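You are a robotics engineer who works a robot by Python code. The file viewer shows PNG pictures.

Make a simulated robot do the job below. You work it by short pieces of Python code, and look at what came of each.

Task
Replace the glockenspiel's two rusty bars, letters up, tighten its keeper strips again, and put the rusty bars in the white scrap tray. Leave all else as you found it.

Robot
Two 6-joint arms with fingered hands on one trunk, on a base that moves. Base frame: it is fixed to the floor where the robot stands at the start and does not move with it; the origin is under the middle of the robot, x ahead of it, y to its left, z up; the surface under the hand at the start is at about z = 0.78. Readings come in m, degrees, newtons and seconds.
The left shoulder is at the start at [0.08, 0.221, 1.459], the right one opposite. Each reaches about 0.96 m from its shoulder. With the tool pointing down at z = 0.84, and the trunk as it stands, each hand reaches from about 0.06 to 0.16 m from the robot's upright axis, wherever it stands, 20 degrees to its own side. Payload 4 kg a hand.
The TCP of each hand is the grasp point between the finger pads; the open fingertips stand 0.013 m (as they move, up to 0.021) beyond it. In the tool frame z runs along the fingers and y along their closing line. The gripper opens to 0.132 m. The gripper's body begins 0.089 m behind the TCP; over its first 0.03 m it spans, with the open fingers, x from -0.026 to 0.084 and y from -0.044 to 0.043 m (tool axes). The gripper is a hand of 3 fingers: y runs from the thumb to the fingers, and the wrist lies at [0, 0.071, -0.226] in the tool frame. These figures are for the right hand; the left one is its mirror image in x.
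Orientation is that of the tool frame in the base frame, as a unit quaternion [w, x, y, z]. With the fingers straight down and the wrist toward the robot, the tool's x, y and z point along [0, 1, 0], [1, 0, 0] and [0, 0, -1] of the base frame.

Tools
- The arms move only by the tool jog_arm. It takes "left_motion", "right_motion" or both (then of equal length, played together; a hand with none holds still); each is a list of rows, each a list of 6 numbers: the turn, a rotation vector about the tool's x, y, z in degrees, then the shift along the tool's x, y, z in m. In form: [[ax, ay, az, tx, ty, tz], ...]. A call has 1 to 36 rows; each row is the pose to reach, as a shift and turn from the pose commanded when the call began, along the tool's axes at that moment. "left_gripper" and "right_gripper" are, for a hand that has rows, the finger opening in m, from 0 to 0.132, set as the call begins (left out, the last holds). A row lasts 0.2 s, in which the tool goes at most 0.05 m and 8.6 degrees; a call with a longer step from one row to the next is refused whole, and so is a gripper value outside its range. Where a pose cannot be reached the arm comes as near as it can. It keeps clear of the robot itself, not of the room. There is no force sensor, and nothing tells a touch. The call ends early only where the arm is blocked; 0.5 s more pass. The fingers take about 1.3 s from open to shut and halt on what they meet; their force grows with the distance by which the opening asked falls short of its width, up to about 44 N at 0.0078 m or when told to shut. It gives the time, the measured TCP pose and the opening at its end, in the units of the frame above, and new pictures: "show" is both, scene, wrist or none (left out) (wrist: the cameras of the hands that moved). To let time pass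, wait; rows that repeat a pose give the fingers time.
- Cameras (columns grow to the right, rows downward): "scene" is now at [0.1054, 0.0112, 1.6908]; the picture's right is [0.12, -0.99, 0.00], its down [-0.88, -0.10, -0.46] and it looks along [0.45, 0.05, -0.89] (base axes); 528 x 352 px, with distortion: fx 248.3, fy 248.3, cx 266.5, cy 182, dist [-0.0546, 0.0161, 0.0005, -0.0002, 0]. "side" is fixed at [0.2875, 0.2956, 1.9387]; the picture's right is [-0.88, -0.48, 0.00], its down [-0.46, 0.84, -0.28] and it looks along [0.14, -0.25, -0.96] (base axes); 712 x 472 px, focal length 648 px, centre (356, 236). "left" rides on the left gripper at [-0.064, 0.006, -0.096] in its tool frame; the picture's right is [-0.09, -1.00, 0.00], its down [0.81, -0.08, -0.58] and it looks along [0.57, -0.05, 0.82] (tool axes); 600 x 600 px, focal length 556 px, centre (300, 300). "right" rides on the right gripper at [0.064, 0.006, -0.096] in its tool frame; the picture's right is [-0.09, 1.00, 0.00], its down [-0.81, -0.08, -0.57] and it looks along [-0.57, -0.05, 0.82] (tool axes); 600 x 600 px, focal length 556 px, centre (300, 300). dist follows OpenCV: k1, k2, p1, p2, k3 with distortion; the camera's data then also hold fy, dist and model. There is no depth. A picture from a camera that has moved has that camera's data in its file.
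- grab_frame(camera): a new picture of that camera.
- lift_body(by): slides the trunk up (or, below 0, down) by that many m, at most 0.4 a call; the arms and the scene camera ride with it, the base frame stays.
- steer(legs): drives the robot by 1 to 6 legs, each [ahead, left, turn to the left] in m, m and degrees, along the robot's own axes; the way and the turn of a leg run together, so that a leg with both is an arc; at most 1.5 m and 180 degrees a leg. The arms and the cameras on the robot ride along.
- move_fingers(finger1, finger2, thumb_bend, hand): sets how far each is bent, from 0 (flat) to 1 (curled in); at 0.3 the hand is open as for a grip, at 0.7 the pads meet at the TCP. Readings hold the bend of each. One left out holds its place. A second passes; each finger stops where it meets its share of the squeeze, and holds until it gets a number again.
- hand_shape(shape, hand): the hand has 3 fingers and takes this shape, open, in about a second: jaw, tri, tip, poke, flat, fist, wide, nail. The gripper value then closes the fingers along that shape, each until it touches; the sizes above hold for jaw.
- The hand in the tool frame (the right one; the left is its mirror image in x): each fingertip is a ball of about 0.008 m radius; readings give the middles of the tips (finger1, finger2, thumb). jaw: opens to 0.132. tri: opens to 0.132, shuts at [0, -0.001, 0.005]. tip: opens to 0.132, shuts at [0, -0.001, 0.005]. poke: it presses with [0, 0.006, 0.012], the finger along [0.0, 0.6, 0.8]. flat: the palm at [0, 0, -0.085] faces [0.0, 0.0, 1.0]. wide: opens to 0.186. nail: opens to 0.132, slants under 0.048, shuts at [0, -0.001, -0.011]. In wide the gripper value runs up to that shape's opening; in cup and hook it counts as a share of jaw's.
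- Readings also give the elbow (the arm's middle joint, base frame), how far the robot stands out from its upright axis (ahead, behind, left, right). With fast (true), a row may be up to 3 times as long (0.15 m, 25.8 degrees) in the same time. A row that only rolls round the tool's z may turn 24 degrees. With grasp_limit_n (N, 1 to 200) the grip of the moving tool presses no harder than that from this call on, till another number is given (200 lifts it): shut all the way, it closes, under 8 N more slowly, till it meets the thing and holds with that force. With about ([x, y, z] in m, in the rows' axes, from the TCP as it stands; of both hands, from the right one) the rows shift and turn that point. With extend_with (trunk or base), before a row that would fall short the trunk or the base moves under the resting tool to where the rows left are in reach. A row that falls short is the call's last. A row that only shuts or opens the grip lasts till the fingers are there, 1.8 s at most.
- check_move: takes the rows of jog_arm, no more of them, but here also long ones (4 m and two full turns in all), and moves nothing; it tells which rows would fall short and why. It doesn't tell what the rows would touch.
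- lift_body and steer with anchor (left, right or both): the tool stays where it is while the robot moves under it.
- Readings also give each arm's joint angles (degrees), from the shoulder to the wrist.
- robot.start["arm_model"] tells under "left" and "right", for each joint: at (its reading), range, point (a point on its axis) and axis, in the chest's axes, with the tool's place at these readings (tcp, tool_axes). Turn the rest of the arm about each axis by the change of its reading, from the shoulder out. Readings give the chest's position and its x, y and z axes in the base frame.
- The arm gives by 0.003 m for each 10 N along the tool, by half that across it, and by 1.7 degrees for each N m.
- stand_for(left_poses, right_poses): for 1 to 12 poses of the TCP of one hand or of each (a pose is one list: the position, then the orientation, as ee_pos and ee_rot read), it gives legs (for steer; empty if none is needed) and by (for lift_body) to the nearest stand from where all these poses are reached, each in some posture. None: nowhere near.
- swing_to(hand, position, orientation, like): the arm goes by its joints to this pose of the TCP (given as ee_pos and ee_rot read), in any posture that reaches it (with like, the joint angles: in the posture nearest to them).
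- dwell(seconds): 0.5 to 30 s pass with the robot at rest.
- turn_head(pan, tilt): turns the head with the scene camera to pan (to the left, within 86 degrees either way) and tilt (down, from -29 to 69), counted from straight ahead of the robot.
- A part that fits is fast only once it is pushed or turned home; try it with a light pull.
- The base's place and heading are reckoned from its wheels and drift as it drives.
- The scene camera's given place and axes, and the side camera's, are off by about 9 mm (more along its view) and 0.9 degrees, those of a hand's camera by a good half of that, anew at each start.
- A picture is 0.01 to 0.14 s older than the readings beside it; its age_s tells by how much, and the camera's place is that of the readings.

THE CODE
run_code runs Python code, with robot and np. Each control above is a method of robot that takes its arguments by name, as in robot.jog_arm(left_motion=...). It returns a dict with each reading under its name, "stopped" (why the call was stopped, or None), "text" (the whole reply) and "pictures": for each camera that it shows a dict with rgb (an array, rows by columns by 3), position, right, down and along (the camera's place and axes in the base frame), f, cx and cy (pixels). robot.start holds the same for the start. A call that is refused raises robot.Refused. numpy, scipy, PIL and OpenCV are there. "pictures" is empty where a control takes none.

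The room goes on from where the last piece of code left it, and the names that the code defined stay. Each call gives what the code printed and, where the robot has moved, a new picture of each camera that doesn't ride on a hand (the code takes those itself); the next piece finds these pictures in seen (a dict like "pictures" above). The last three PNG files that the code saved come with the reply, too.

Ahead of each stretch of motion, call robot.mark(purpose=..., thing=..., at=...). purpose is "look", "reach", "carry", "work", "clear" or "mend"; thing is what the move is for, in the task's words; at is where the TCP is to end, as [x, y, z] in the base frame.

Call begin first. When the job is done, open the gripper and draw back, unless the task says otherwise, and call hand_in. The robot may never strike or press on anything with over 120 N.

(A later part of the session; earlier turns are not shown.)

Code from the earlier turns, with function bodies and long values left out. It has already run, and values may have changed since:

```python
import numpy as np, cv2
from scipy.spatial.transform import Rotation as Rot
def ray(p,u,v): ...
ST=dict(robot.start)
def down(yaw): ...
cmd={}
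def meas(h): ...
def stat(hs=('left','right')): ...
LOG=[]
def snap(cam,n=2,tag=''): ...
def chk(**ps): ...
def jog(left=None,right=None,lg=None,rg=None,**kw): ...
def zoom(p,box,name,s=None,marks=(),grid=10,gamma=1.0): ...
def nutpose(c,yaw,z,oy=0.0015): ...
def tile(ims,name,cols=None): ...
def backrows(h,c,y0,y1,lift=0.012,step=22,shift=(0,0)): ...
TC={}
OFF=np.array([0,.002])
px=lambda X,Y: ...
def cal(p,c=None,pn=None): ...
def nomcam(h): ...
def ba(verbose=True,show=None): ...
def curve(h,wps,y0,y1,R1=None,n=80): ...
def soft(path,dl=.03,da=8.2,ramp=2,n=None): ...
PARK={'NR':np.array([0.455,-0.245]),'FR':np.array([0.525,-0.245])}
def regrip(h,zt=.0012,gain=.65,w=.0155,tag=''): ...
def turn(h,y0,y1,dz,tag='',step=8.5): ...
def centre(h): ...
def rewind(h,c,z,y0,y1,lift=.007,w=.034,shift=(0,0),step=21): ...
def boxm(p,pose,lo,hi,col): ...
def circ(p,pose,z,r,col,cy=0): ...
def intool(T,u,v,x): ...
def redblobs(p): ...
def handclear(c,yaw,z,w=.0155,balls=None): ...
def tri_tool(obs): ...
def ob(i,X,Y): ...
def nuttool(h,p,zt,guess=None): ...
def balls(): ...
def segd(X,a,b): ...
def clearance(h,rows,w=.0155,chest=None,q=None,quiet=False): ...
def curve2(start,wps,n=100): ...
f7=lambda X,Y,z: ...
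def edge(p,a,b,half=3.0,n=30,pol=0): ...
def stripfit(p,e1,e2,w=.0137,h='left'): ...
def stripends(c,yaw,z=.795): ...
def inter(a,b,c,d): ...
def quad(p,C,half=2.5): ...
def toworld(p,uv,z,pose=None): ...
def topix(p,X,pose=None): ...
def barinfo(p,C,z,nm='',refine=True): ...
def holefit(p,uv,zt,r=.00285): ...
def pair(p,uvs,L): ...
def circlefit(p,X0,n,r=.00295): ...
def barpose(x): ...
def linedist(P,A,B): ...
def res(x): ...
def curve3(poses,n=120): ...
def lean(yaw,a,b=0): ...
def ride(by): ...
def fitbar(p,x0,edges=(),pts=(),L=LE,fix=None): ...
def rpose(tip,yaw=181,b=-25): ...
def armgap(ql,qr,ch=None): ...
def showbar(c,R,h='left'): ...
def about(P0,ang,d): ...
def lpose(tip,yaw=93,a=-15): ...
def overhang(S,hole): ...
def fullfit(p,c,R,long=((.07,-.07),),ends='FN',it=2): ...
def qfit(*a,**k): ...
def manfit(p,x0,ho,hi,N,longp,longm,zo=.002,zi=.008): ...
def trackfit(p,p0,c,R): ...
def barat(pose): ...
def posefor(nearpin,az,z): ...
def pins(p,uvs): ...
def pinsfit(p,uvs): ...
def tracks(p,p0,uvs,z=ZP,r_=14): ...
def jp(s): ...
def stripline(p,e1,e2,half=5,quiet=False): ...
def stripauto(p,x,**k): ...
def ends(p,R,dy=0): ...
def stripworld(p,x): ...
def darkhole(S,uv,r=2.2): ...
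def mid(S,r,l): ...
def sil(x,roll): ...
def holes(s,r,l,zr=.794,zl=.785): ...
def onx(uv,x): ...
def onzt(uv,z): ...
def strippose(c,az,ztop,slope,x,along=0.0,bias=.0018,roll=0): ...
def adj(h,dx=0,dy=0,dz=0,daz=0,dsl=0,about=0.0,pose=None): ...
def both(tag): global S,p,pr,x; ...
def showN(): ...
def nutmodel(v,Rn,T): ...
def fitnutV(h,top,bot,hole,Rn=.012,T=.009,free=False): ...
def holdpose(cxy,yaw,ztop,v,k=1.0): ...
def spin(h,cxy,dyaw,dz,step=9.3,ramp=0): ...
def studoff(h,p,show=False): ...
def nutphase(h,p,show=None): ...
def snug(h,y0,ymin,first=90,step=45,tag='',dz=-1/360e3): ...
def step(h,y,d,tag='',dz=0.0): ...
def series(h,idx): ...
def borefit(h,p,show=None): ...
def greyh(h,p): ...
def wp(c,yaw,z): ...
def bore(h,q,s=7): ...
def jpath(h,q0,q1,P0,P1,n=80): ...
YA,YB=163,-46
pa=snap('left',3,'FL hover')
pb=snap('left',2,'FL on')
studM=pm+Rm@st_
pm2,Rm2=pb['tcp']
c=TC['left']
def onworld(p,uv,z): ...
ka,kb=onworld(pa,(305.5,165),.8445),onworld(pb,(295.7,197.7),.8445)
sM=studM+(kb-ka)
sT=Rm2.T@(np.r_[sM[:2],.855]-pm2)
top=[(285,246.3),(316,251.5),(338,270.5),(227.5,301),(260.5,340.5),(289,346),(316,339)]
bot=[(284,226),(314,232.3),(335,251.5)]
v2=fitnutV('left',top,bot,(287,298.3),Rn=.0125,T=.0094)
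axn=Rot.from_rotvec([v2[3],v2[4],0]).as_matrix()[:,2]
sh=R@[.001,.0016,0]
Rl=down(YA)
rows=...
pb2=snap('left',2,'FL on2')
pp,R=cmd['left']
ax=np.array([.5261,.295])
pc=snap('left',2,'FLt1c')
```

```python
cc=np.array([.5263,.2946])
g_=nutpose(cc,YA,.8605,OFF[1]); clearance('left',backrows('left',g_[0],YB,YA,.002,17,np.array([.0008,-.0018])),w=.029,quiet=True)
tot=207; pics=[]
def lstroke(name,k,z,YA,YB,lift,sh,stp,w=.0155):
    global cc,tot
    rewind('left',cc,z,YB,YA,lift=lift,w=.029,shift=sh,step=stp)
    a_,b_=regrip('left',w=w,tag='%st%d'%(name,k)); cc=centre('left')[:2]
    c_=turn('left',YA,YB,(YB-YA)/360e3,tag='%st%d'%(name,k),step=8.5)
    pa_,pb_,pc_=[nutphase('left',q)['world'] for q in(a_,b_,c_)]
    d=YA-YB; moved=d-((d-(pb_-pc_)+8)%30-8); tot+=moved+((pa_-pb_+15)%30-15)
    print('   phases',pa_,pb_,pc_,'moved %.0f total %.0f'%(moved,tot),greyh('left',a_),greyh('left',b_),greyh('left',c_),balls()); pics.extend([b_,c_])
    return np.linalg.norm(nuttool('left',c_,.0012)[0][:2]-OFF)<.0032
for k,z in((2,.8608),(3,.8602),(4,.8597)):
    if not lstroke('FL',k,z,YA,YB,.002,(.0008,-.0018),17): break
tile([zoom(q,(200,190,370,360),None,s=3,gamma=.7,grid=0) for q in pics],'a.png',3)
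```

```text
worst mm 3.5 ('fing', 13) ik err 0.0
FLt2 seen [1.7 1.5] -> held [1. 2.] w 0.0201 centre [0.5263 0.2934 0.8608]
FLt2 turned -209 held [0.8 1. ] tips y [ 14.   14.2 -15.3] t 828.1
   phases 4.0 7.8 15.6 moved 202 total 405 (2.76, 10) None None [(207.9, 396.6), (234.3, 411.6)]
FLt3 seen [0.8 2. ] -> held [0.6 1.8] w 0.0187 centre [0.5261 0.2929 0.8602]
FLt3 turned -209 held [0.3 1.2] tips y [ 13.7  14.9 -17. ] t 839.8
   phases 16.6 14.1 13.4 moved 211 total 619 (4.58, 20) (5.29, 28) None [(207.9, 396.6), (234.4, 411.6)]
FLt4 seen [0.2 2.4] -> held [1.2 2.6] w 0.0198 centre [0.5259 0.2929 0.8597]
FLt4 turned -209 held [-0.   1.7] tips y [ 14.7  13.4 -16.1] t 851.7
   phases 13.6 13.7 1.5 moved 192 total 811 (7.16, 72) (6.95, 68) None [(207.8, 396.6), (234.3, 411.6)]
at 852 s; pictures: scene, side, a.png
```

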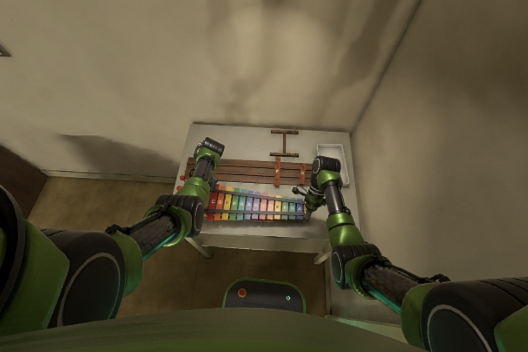

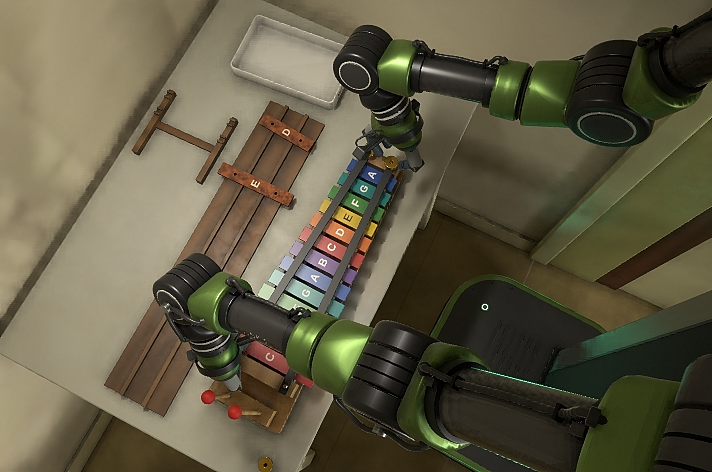

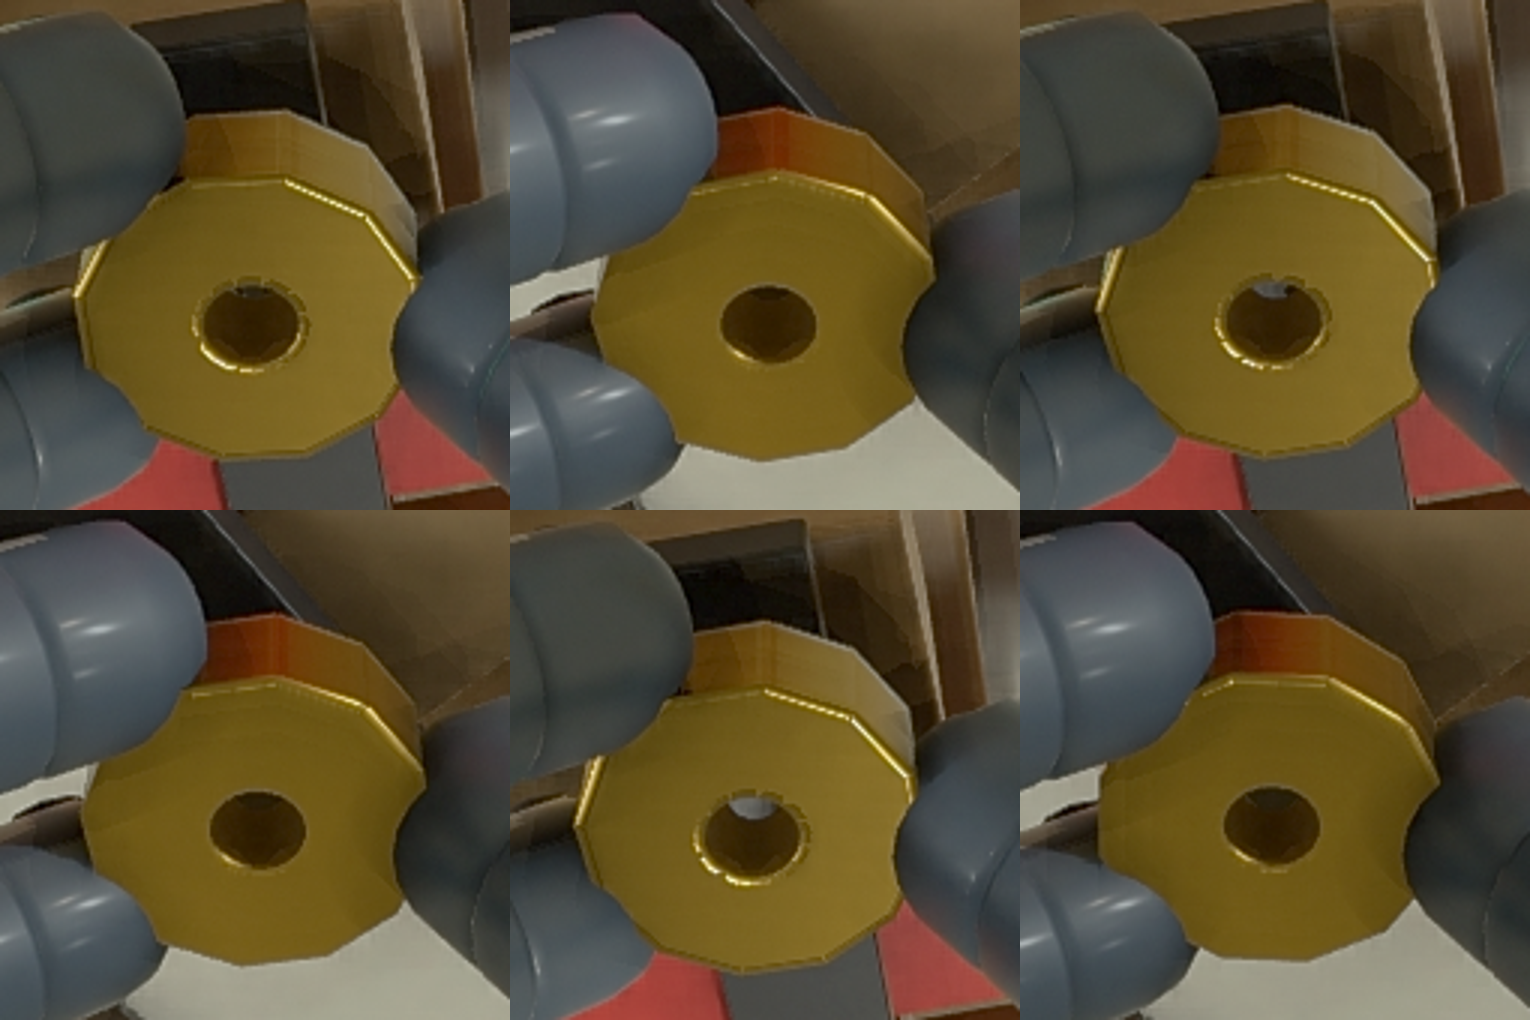

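```python
pics=[]
for k,z in((5,.8592),(6,.8587),(7,.8582)):
    if not lstroke('FL',k,z,YA,YB,.002,(.0008,-.0018),17): break
tile([zoom(q,(200,190,370,360),None,s=3,gamma=.7,grid=0) for q in pics],'a.png',3)
print([(LOG[i]['tag'],greyh('left',LOG[i])) for i in(111,114,115,119,123,127,131,135)])
```

```text
FLt5 seen [-0.7  2.5] -> held [0.2 2.5] w 0.0193 centre [0.5256 0.2934 0.8592]
FLt5 turned -209 held [-0.2  1.9] tips y [ 14.7  14.3 -14.7] t 863.4
   phases 1.3 28.6 28.4 moved 210 total 1024 (8.56, 108) (8.46, 101) None [(207.8, 396.6), (234.3, 411.6)]
FLt6 seen [1.  1.4] -> held [0.6 1.8] w 0.0194 centre [0.5258 0.2927 0.8587]
FLt6 turned -209 held [0.4 1.8] tips y [ 15.   13.5 -15.5] t 875.5
   phases 28.2 28.2 15.4 moved 193 total 1216 (9.55, 130) (9.95, 130) None [(207.8, 396.6), (234.3, 411.6)]
FLt7 seen [-0.1  2.3] -> held [0.8 1.8] w 0.0199 centre [0.5256 0.2928 0.8582]
FLt7 turned -209 held [-6.4  0.3] tips y [ 19.3   6.6 -15.9] t 887.5
   phases 15.3 12.9 22.7 moved 200 total 1419 (11.52, 158) (11.09, 150) None [(207.9, 396.6), (234.3, 411.6)]
[('FL0', None), ('FL1b', None), ('FL1c', (12.28, 188)), ('FL2c', (10.79, 151)), ('FL3c', (9.0, 118)), ('FL4c', (7.6, 93)), ('FL5c', (5.46, 46)), ('FL6c', (3.94, 20))]
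at 888 s; pictures: scene, side, a.png
```

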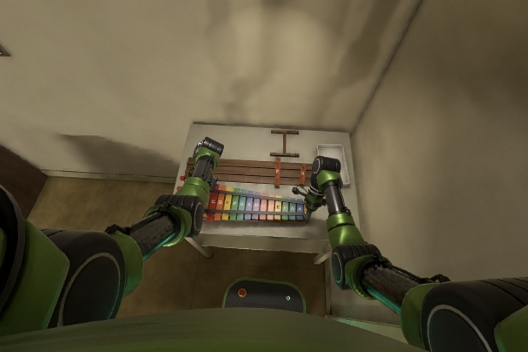

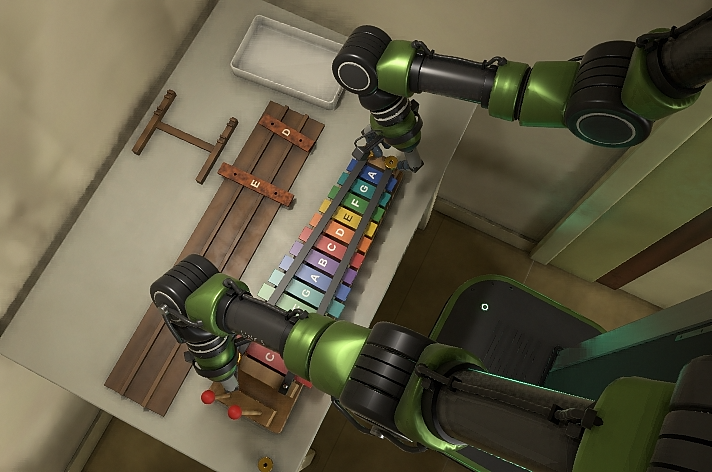

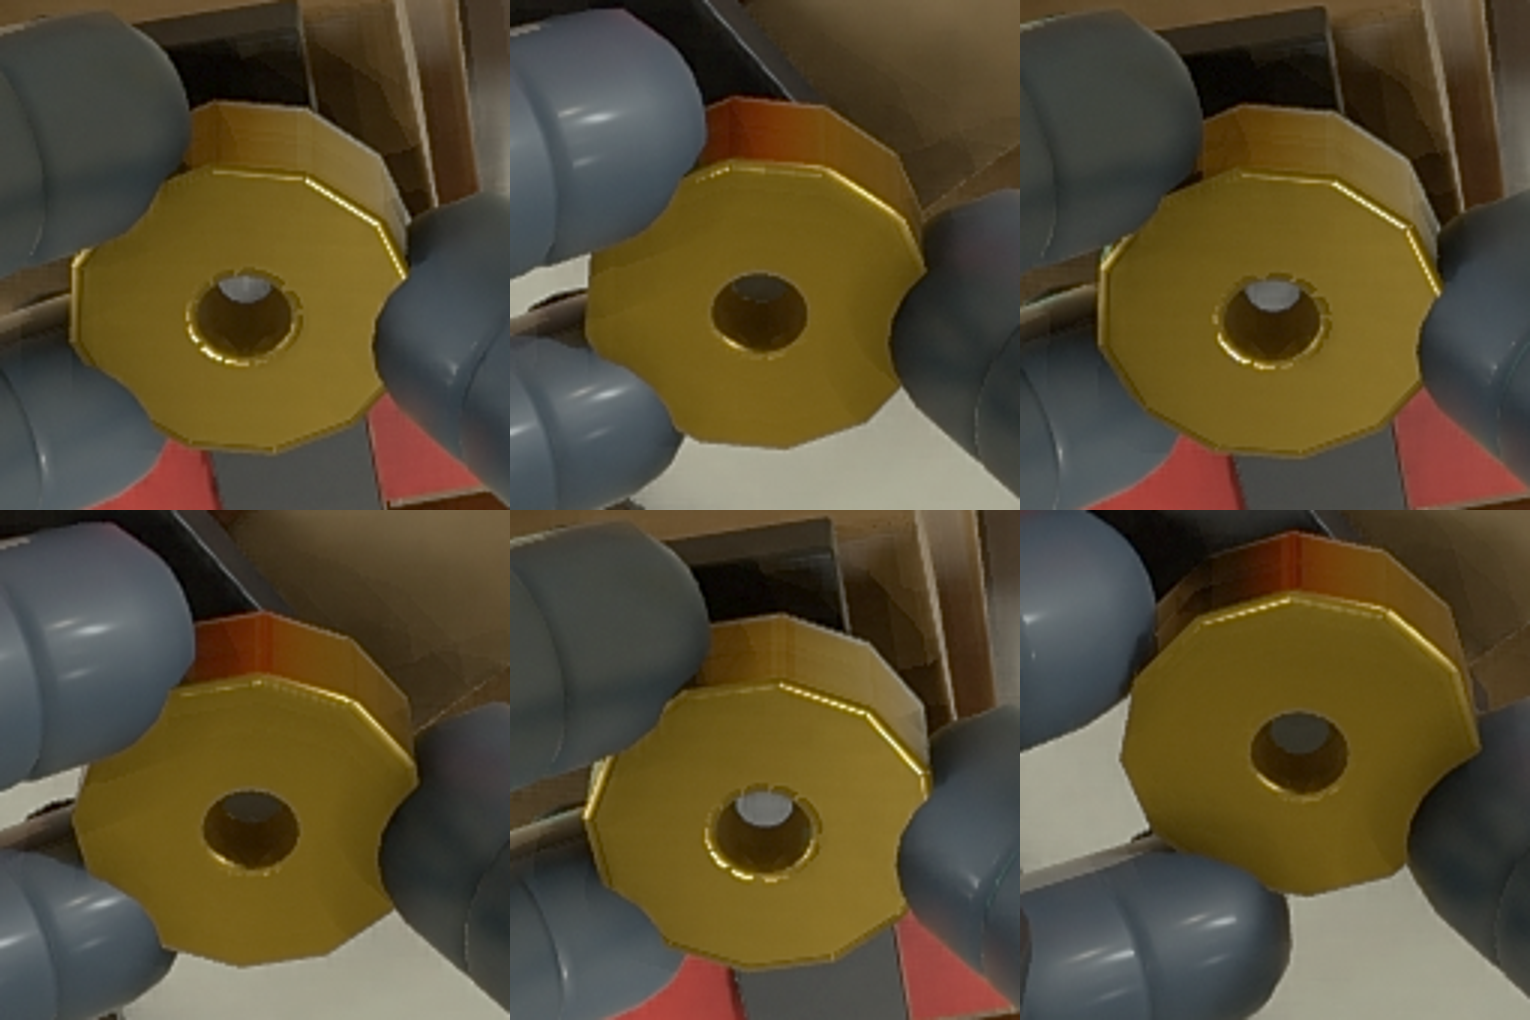

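```python
stat(['left'])
robot.mark(purpose='mend',thing='far left thumb nut',at=list(cmd['left'][0]))
jog(left=[cmd['left']]*3,lg=.029)
q=snap('left',3,'FL open7'); stat(['left']); print(nutphase('left',q),studoff('left',q),greyh('left',q),np.round(nuttool('left',q,.0012)[0]*1e3,1),balls())
tile([zoom(q_,(170,120,420,400),None,s=3,gamma=.6,grid=0) for q_ in(q,LOG[117],LOG[113])],'a.png')
tile([bore('left',q_) for q_ in(q,LOG[117],LOG[113],LOG[121])],'b.png')
```

```text
left p [0.5295 0.2993 0.8588] yaw -45.6 z [ 0.0126  0.0008 -0.9999] w 0.017 bend [0.63, 0.71, 0.64] q [3.1, 24.3, 0.0, 43.7, -29.1, -95.3, -43.9]
    meas-cmd mm [5.2 5.1 1.2] deg [ 0.  -0.7  0.4]
t 887.5 chest [0.006, 0.0025, 1.5765] base [0.0002, -0.0013, -0.0]
left p [0.5248 0.2961 0.8579] yaw -46.1 z [ 0.0037  0.0015 -1.    ] w 0.0303 bend [0.6, 0.61, 0.61] q [2.8, 24.2, 0.0, 43.5, -29.2, -95.4, -44.2]
    meas-cmd mm [0.5 1.9 0.3] deg [ 0.1 -0.2 -0.1]
t 889.4 chest [0.0043, 0.0003, 1.5753] base [0.0001, -0.0014, -0.0]
{'rel': np.float64(8.8), 'world': np.float64(22.7), 'z': np.float64(-1.0), 'q': np.float64(1.06)} (-0.8, 0.058) None [-0.3  0.   1.2] [(207.8, 396.6), (234.4, 411.6)]
at 889 s; pictures: scene, side, b.png
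```

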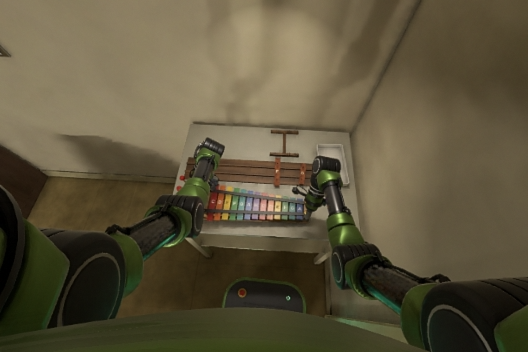

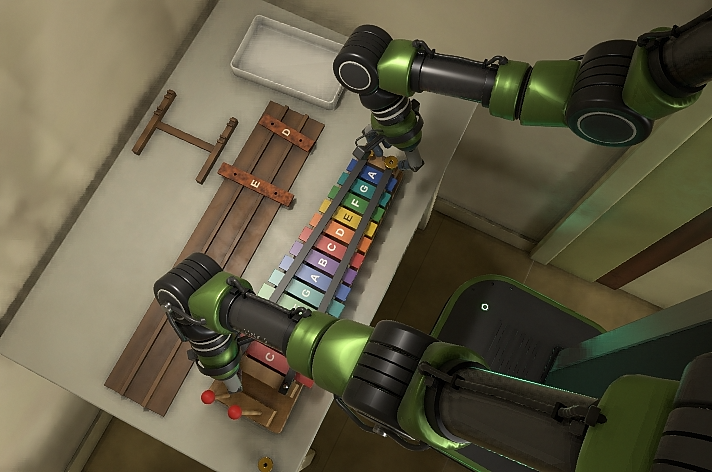

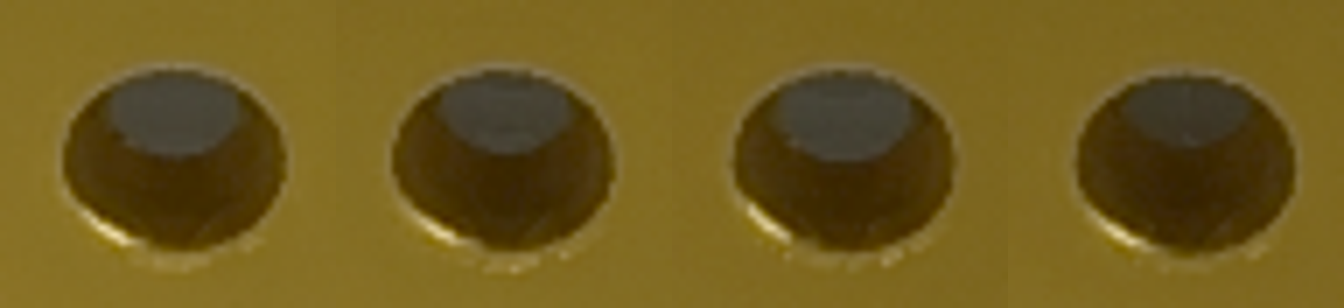

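```python
robot.mark(purpose='work',thing='far left thumb nut',at=[.5258,.293,.8577])
cc=np.array([.5258,.2932])
rewind('left',cc,.8578,YB,YA,lift=.002,w=.029,shift=(.0008,-.0012),step=17)
a_,b_=regrip('left',w=.0149,tag='FLt8'); cc=centre('left')[:2]; print(greyh('left',a_),greyh('left',b_),nutphase('left',a_)['world'],nutphase('left',b_)['world'])
out=[b_]; yy=YA
for i,d in enumerate((50,40,25,25,20,20,20)):
    yy,err,q=step('left',yy,d,'FLt8s',dz=-d/360e3); out.append(q)
    if (i>0 and err>8) or np.linalg.norm(nuttool('left',q,.0012)[0][:2]-OFF)>.003: break
tile([zoom(q,(170,170,400,380),None,s=2,gamma=.7,grid=0) for q in out],'a.png',4)
```

```text
FLt8 seen [0.5 1.8] -> held [0.9 1.9] w 0.0184 centre [0.5258 0.2928 0.8578]
(12.79, 186) (12.61, 187) 22.8 22.8
yaw 113 hand 50 nut moved mod30 20.2 (free 20.0) world 2.6 z -0.1 q 1.01 (-13.5, 0.047) lag 0.3 w 0.0183 [[-12, 16, 5], [12, 14, 4], [0, -16, 3]] [0.  1.6]
yaw 73 hand 40 nut moved mod30 11.7 (free 10.0) world 20.9 z 3.0 q 1.17 (0.0, 0.075) lag 0.2 w 0.0182 [[-12, 15, 4], [12, 14, 4], [0, -15, 2]] [-0.1  1.7]
yaw 48 hand 25 nut moved mod30 23.9 (free 25.0) world 27.0 z 2.9 q 1.06 (-0.5, 0.059) lag -0.1 w 0.0186 [[-12, 15, 4], [12, 14, 4], [0, -15, 2]] [0.2 1.8]
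yaw 23 hand 25 nut moved mod30 23.6 (free 25.0) world 3.4 z -0.6 q 0.95 (0.2, 0.07) lag 0.1 w 0.0177 [[-12, 15, 4], [12, 14, 4], [1, -16, 2]] [-0.2  1.6]
yaw 3 hand 20 nut moved mod30 14.3 (free 20.0) world 19.1 z -0.4 q 0.91 (0.5, 0.072) lag 0.4 w 0.0177 [[-12, 15, 4], [12, 13, 5], [1, -16, 2]] [-0.8  1.5]
yaw -17 hand 20 nut moved mod30 14.4 (free 20.0) world 4.7 z 1.5 q 0.82 (0.8, 0.071) lag 0.6 w 0.0179 [[-12, 16, 5], [12, 13, 5], [1, -16, 2]] [-1.   1.4]
yaw -37 hand 20 nut moved mod30 28.6 (free 20.0) world 6.1 z 0.6 q 0.97 (1.2, 0.056) lag 0.7 w 0.0178 [[-12, 19, 6], [11, 10, 3], [1, -16, 2]] [-6.3  1.2]
at 904 s; pictures: scene, side, a.png
```

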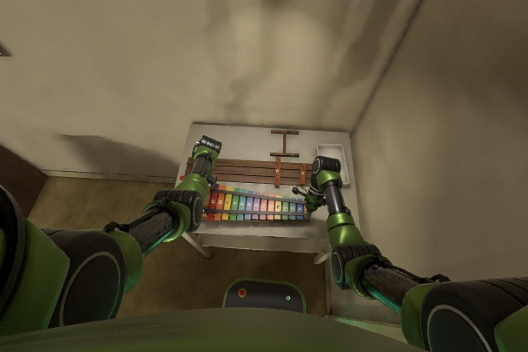

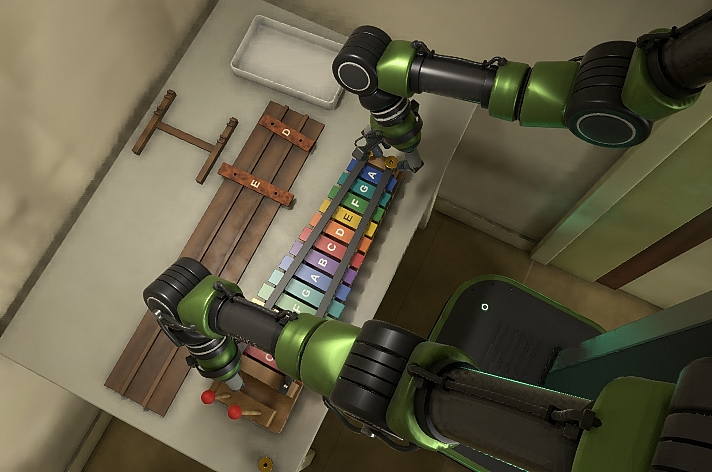

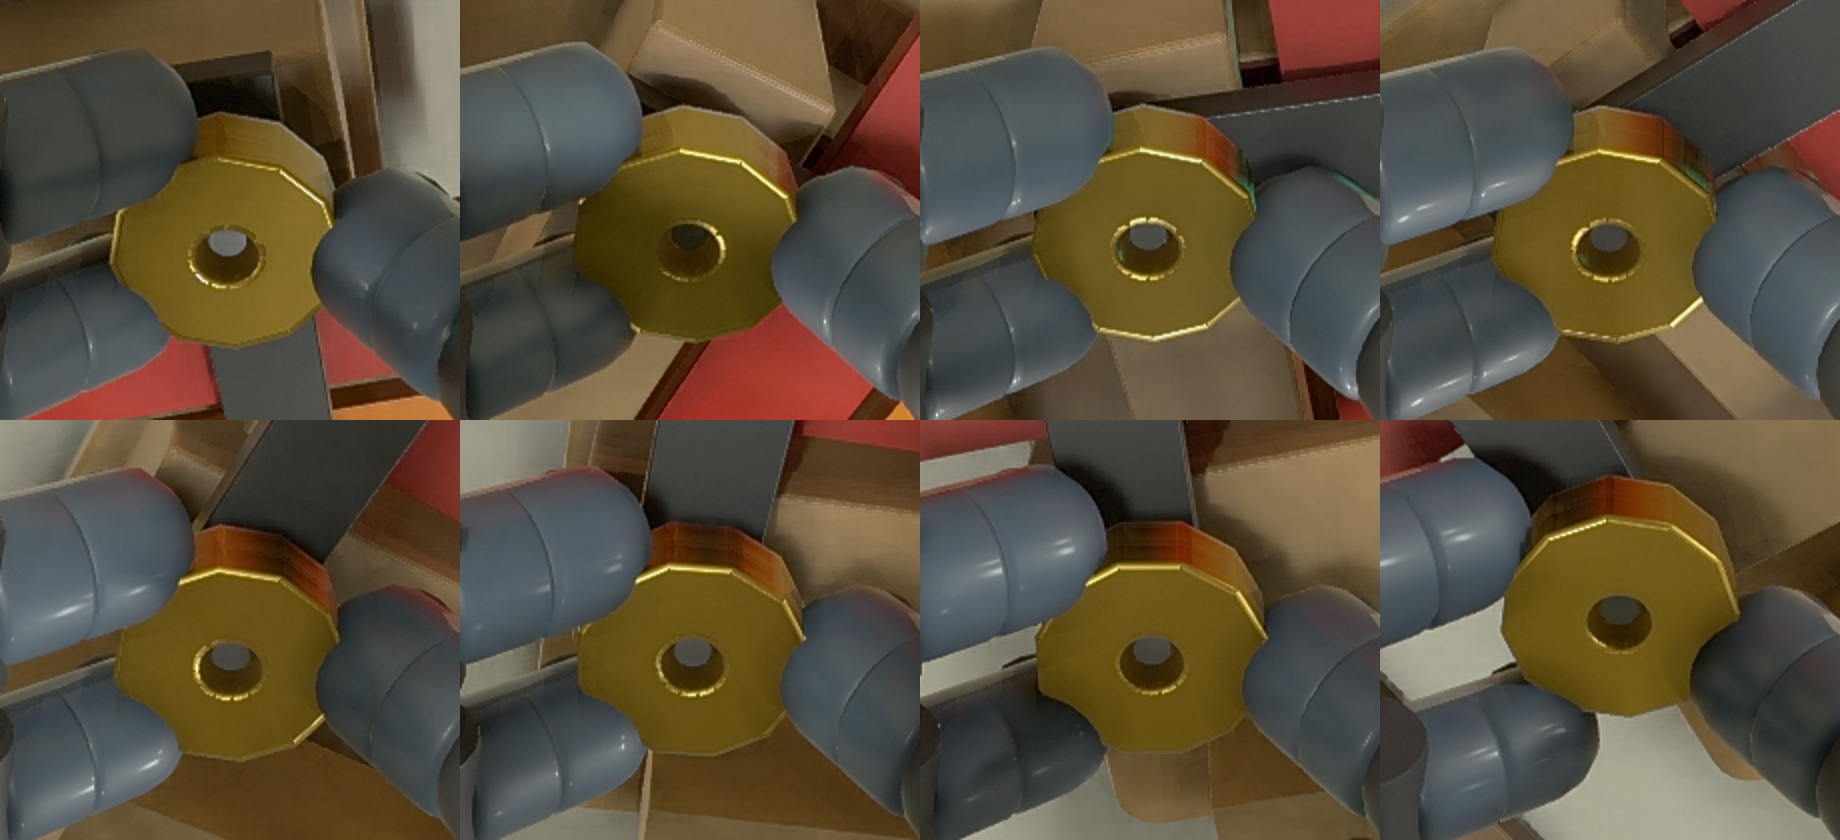

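```python
jog(left=[cmd['left']]*2,lg=.029)
q=snap('left',2,'FL open8'); print(nutphase('left',q),studoff('left',q),np.round(nuttool('left',q,.0012)[0]*1e3,1)); q8=q
cc=np.array([.5258,.2930])
rewind('left',cc,.8582,-37,YA,lift=.002,w=.029,shift=(.0008,-.0012),step=17)
a_,b_=regrip('left',w=.0147,tag='FLt9'); cc=centre('left')[:2]; print(greyh('left',a_),greyh('left',b_),nutphase('left',a_)['world'],nutphase('left',b_)['world'])
out=[b_]; yy=YA
for i,d in enumerate((20,17,17,17,17)):
    yy,err,q=step('left',yy,d,'FLt9s'); out.append(q)
    if (i>0 and err>9) or np.linalg.norm(nuttool('left',q,.0012)[0][:2]-OFF)>.003: break
tile([zoom(q,(170,170,400,380),None,s=2,gamma=.7,grid=0) for q in out],'a.png',4)
tile([bore('left',q_) for q_ in(q8,LOG[113],LOG[117])],'b.png')
```

```text
{'rel': np.float64(12.6), 'world': np.float64(5.4), 'z': np.float64(0.0), 'q': np.float64(0.97)} (0.8, 0.061) [-0.4  0.7  1.2]
FLt9 seen [-0.8  1.9] -> held [0.1 2.3] w 0.0187 centre [0.526  0.2935 0.8582]
(13.7, 199) (14.14, 204) 4.7 4.6
yaw 143 hand 20 nut moved mod30 29.5 (free 20.0) world 5.1 z 1.5 q 0.81 (0.5, 0.076) lag 0.1 w 0.0181 [[-12, 13, 4], [11, 16, 4], [0, -15, 2]] [1.2 2.6]
yaw 126 hand 17 nut moved mod30 0.5 (free 17.0) world 4.6 z 2.2 q 0.93 (-12.8, 0.033) lag 0.1 w 0.0182 [[-12, 15, 5], [12, 14, 4], [0, -15, 2]] [-1.2  2. ]
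at 913 s; pictures: scene, side, a.png, b.png
```

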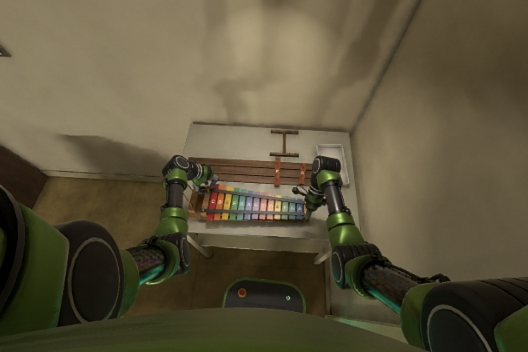

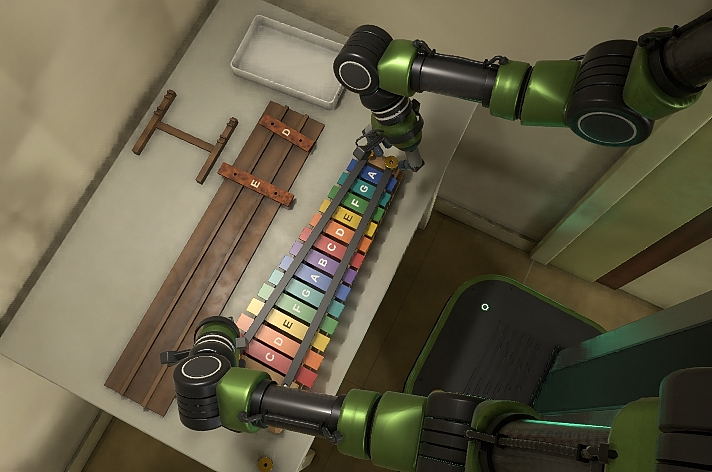

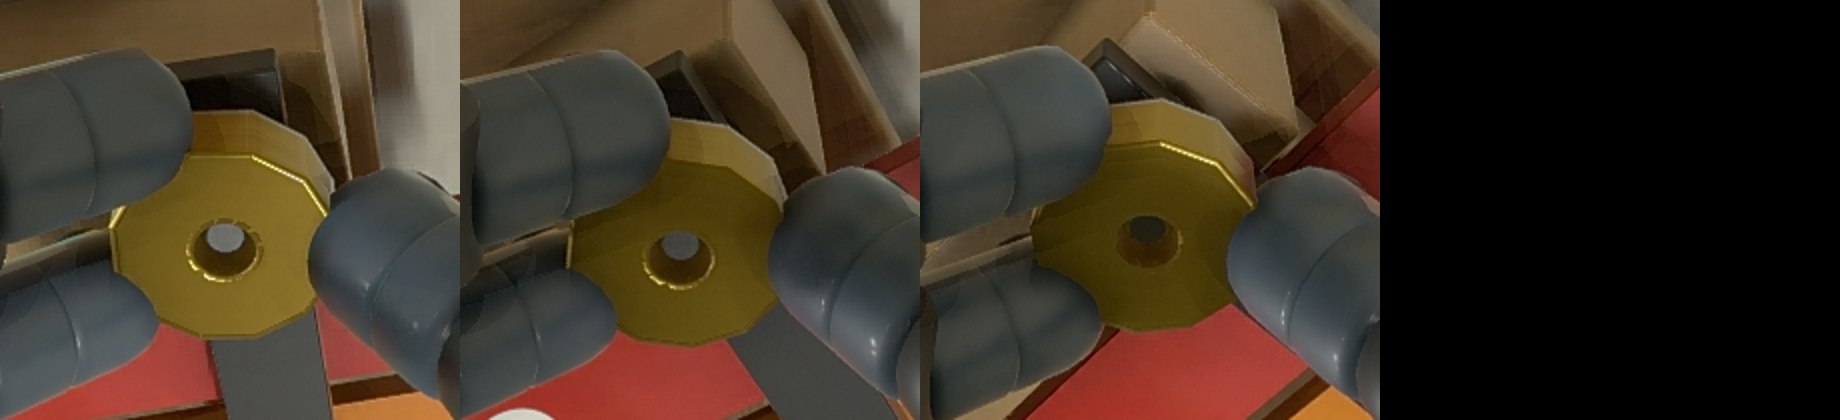

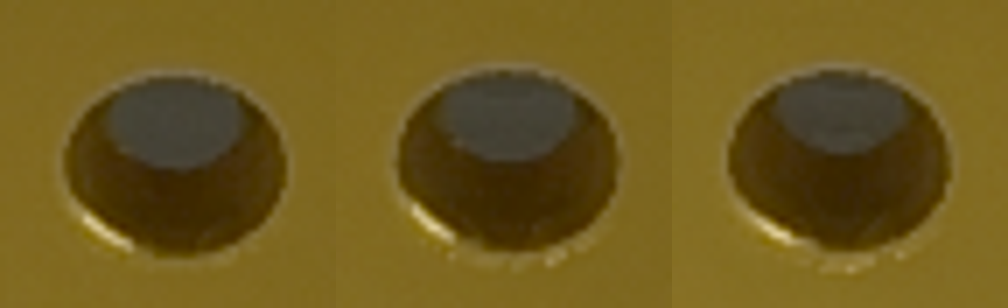

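```python
robot.mark(purpose='clear',thing='far left thumb nut',at=list(cmd['left'][0]+[0,0,.02]))
jog(left=[cmd['left']]*2,lg=.032)
q=snap('left',2,'FL final'); print(nutphase('left',q),np.round(nuttool('left',q,.0012)[0]*1e3,1))
P0=centre('left'); cp=np.array(PARK['NL'])
path=curve2(wp(P0[:2],126,P0[2]),[wp(P0[:2]+[0,-.0005],126,.872),wp([.505,.268],120,.886),wp([.44,.258],110,.888),wp([.38,.265],108,.888),wp([.343,.305],125,.885),wp([.343,.365],150,.868),wp([.385,.412],165,.84),wp(cp+[-.002,0],165,.823),wp(cp,165,.814)],n=160)
rows=soft(path,dl=.026,da=8.3,ramp=2); print(len(rows))
qs=clearance('left',rows+[nutpose(cp,165,.7948,OFF[1])],w=.032); r=chk(left=rows)
```

```text
{'rel': np.float64(29.8), 'world': np.float64(5.6), 'z': np.float64(1.3), 'q': np.float64(0.9)} [0.1 1.1 1.2]
19
0 [0.527 0.292 0.866] 126 fing 4 [ 18  11   0  64  42 -67  94] 0.0
1 [0.523 0.284 0.879] 125 fing 9 [ 17   9   0  69  41 -69  95] 0.0
2 [0.507 0.267 0.886] 120 fing 24 [ 16   6   0  73  41 -73  95] 0.0
3 [0.483 0.26  0.887] 115 fing 38 [ 16   3   0  77  41 -77  91] 0.0
4 [0.459 0.257 0.888] 112 fing 34 [ 16   0   0  81  41 -80  88] 0.0
5 [0.434 0.256 0.888] 110 fing 34 [ 18  -3   0  85  40 -82  86] 0.0
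6 [0.409 0.258 0.888] 109 cam 43 [ 19  -7   0  88  40 -84  84] 0.0
7 [0.385 0.262 0.888] 108 cam 36 [ 21 -10   0  91  40 -86  82] 0.0
8 [0.363 0.274 0.887] 112 cam 24 [ 25 -13   0  94  40 -85  82] 0.0
9 [0.348 0.291 0.886] 120 cam 26 [ 30 -15   0  95  40 -83  84] 0.0
10 [0.344 0.309 0.884] 128 cam 22 [ 34 -15   0  95  41 -80  87] 0.0
11 [0.344 0.328 0.88 ] 135 cam 36 [ 37 -15   0  94  41 -76  90] 0.0
12 [0.344 0.347 0.874] 143 thumb 53 [ 39 -15   0  93  41 -72  93] 0.0
13 [0.345 0.368 0.867] 151 thumb 39 [ 42 -13   0  91  41 -68  97] 0.0
14 [0.358 0.387 0.858] 159 thumb 32 [ 42 -11   0  87  41 -63 101] 0.0
15 [0.375 0.403 0.849] 163 thumb 25 [ 42  -8   0  82  40 -58 105] 0.0
16 [0.392 0.414 0.835] 165 thumb 31 [ 41  -4   0  76  41 -55 105] 0.0
17 [0.401 0.418 0.822] 165 body 33 [ 41  -2   0  71  42 -53 103] 0.0
18 [0.403 0.418 0.814] 165 body 33 [ 41  -1   0  69  43 -51 102] 0.0
19 [0.403 0.418 0.795] 165 body 33 [ 41   1   0  63  45 -49  98] 0.0
worst mm 3.8 ('fing', 0) ik err 0.0
every row is in reach
left fingertips at the last pose, as now bent (base frame): [[0.383, 0.439, 0.809], [0.376, 0.416, 0.809], [0.426, 0.415, 0.81]]
at 914 s; pictures: scene, side
```

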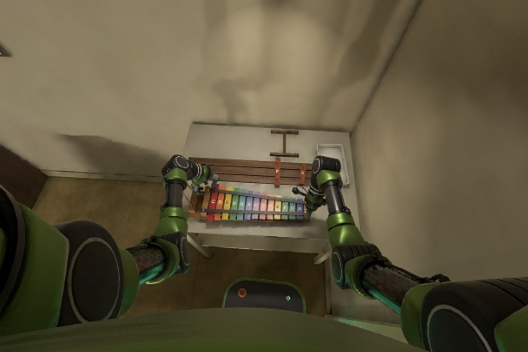

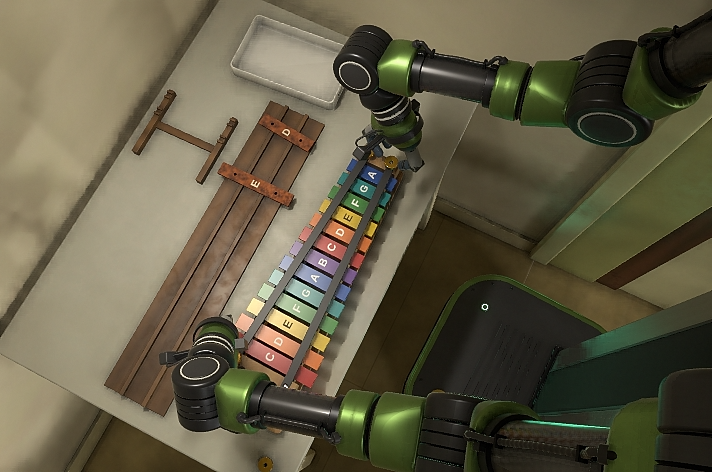

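```python
robot.mark(purpose='reach',thing='near left thumb nut',at=[.4025,.4183,.7948])
rows2=[nutpose(P0[:2],126,.863,OFF[1]),nutpose(P0[:2]+[0,-.001],126,.873,OFF[1])]+rows[1:]
jog(left=rows2); stat(['left'])
pa=snap('left',2,'NL over'); t,uv,sc_=nuttool('left',pa,meas('left')[0][2]-.7932); print(t,uv,sc_,balls())
zoom(pa,(150,100,450,400),'a.png',gamma=.7,marks=[uv],grid=20)
```

```text
left p [0.4024 0.4218 0.8155] yaw 164.8 z [-0.0024  0.0032 -1.    ] w 0.0322 bend [0.61, 0.6, 0.61] q [40.9, -1.4, 0.0, 70.2, 42.4, -52.2, 102.0]
    meas-cmd mm [-0.1  3.5  1.5] deg [ 0.2  0.1 -0.2]
t 918.9 chest [0.0029, 0.002, 1.5768] base [0.0001, -0.0014, -0.0]
[0.003  0.0034 0.0223] [277.5262 256.1869] 0.9693550269821066 [(207.8, 396.5), (234.4, 411.7)]
at 919 s; pictures: scene, side, a.png
```

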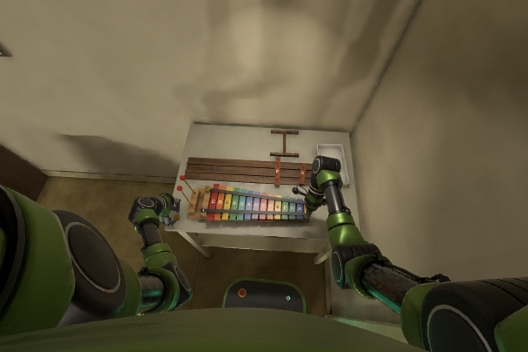

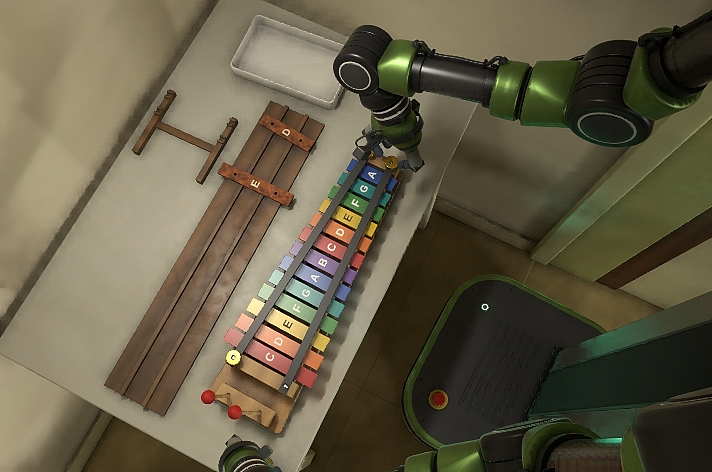

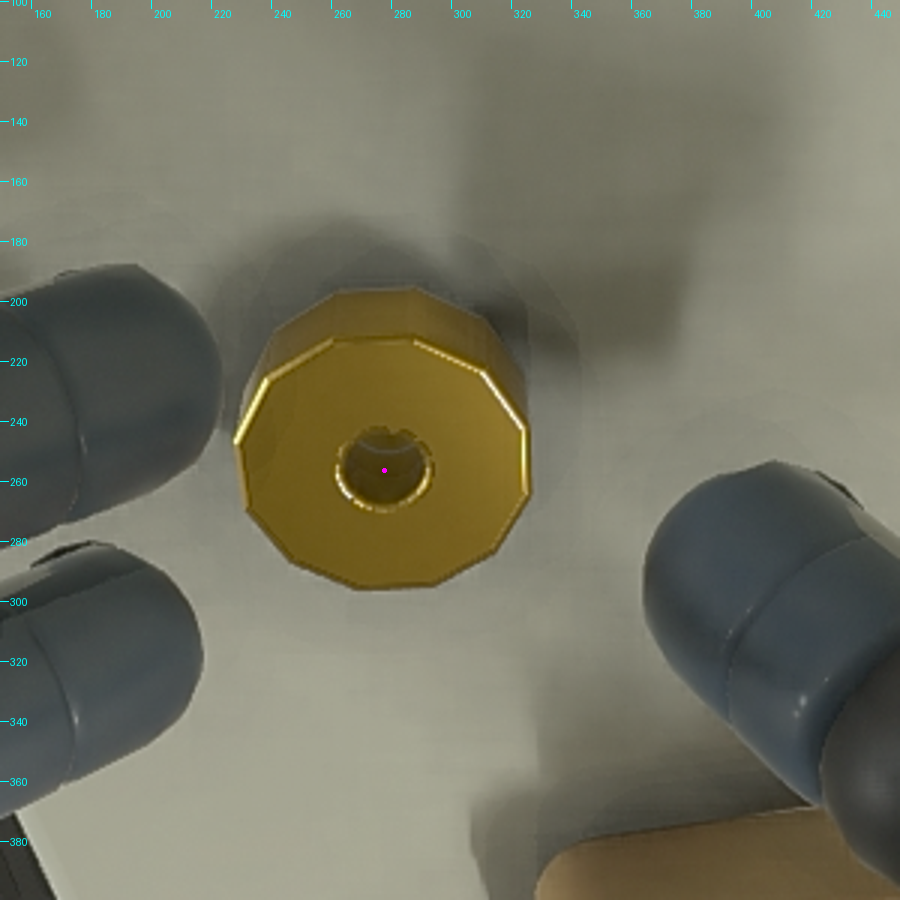

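```python
pp,R=cmd['left']; c0=(pp+R@[.0021,t[1],0])[:2]
jog(left=[nutpose(c0,165,z,OFF[1]) for z in(.812,.807,.801,.797,.7948)])
pa,pb=regrip('left',zt=.0015,gain=.8,w=.0155,tag='NLpick'); print(np.round(pb['tips']*1e3,1).tolist())
assert .016<ST['left_grip_width']<.022
cNL=np.array([.4294,.2926]); P0=centre('left'); YA,YB=105,-80
path=curve2(wp(P0[:2],165,P0[2]),[wp(P0[:2]+[-.001,0],165,.812),wp([.385,.412],165,.84),wp([.343,.365],150,.868),wp([.343,.305],125,.885),wp([.39,.273],107,.888),wp(cNL+[-.008,-.006],YA,.885),wp(cNL,YA,.881)],n=160)
rows=soft(path,dl=.022,da=8.3,ramp=2); print(len(rows))
qs=clearance('left',rows,w=.02); r=chk(left=rows)
```

```text
NLpick seen [-0.5  2.7] -> held [-0.2  3.6] w 0.0176 centre [0.3982 0.4177 0.7948]
[[-12.1, 16.1, 5.8], [12.2, 16.8, 5.3], [0.5, -13.8, 3.3]]
16
0 [0.4   0.417 0.802] 165 body 33 [ 40   0   0  66  44 -50 100] 0.0
1 [0.399 0.417 0.816] 165 body 33 [ 40  -2   0  70  42 -52 103] 0.0
2 [0.391 0.413 0.835] 165 thumb 31 [ 41  -5   0  77  41 -55 105] 0.0
3 [0.377 0.405 0.848] 164 thumb 28 [ 41  -8   0  82  40 -58 105] 0.0
4 [0.363 0.392 0.856] 160 thumb 32 [ 42 -10   0  86  40 -61 103] 0.0
5 [0.35  0.377 0.863] 155 thumb 38 [ 42 -13   0  89  41 -65  99] 0.0
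6 [0.345 0.358 0.87 ] 148 thumb 46 [ 40 -14   0  92  41 -69  96] 0.0
7 [0.344 0.338 0.877] 140 cam 49 [ 38 -15   0  94  41 -73  92] 0.0
8 [0.344 0.319 0.882] 132 cam 28 [ 35 -16   0  95  41 -77  89] 0.0
9 [0.344 0.302 0.885] 124 cam 23 [ 32 -16   0  96  41 -81  86] 0.0
10 [0.356 0.286 0.887] 117 cam 21 [ 28 -14   0  95  40 -84  83] 0.0
11 [0.373 0.275 0.888] 110 cam 20 [ 24 -11   0  92  40 -86  82] 0.0
12 [0.394 0.271 0.888] 107 cam 32 [ 22  -8   0  89  40 -87  81] 0.0
13 [0.413 0.28  0.886] 105 cam 25 [ 22  -4   0  86  40 -88  79] 0.0
14 [0.425 0.287 0.884] 105 fing 13 [ 22  -2   0  83  40 -88  79] 0.0
15 [0.43  0.291 0.881] 105 fing 7 [ 23  -1   0  81  40 -87  78] 0.0
worst mm 6.8 ('fing', 15) ik err 0.0
every row is in reach
left fingertips at the last pose, as now bent (base frame): [[0.437, 0.312, 0.875], [0.413, 0.307, 0.875], [0.433, 0.28, 0.877]]
at 922 s; pictures: scene, side
```

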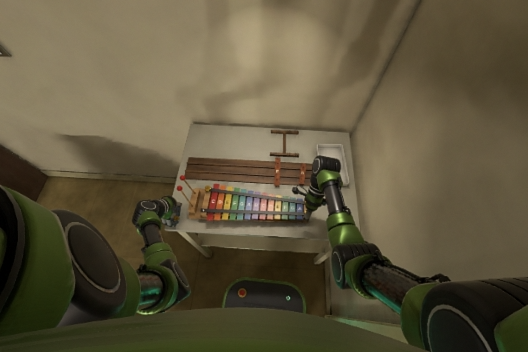

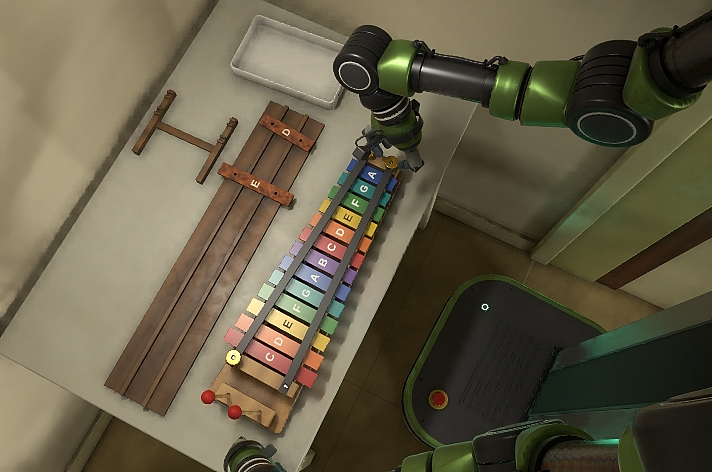

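```python
path=curve2(wp(P0[:2],165,P0[2]),[wp(P0[:2]+[-.001,0],165,.812),wp([.385,.412],165,.84),wp([.343,.365],150,.868),wp([.343,.305],125,.887),wp([.39,.273],107,.894),wp(cNL+[-.004,-.004],YA,.893)],n=160)
rows=soft(path,dl=.022,da=8.3,ramp=2)+[nutpose(cNL+[0,-.001],YA,z,OFF[1]) for z in(.889,.884,.8805)]
qs=clearance('left',rows,w=.02,quiet=True)
robot.mark(purpose='carry',thing='near left thumb nut',at=[.43,.2907,.861])
jog(left=rows)
pa=snap('left',3,'NL hover'); stat(['left']); print(np.round(pa['tips']*1e3,1).tolist()); print(nuttool('left',pa,.0012),balls())
zoom(pa,(200,170,370,350),'a.png',gamma=.7,grid=10)
```

```text
worst mm 7.3 ('fing', 18) ik err 0.0
left p [0.4287 0.2938 0.8803] yaw 105.1 z [-0.0005  0.004  -1.    ] w 0.0169 bend [0.65, 0.65, 0.66] q [23.0, -1.9, 0.0, 82.5, 39.4, -87.7, 77.7]
    meas-cmd mm [-1.2  4.1 -0.2] deg [0.2 0.  0.1]
t 926.2 chest [0.0032, 0.0018, 1.5768] base [0.0001, -0.0014, -0.0]
[[-12.1, 16.1, 5.8], [12.2, 16.8, 5.3], [-0.1, -15.0, 4.1]]
(array([-0.0007,  0.0027,  0.0012]), array([279.3841, 291.594 ]), np.float64(0.8250033010577867)) [(207.8, 396.6)]
at 926 s; pictures: scene, side, a.png
```

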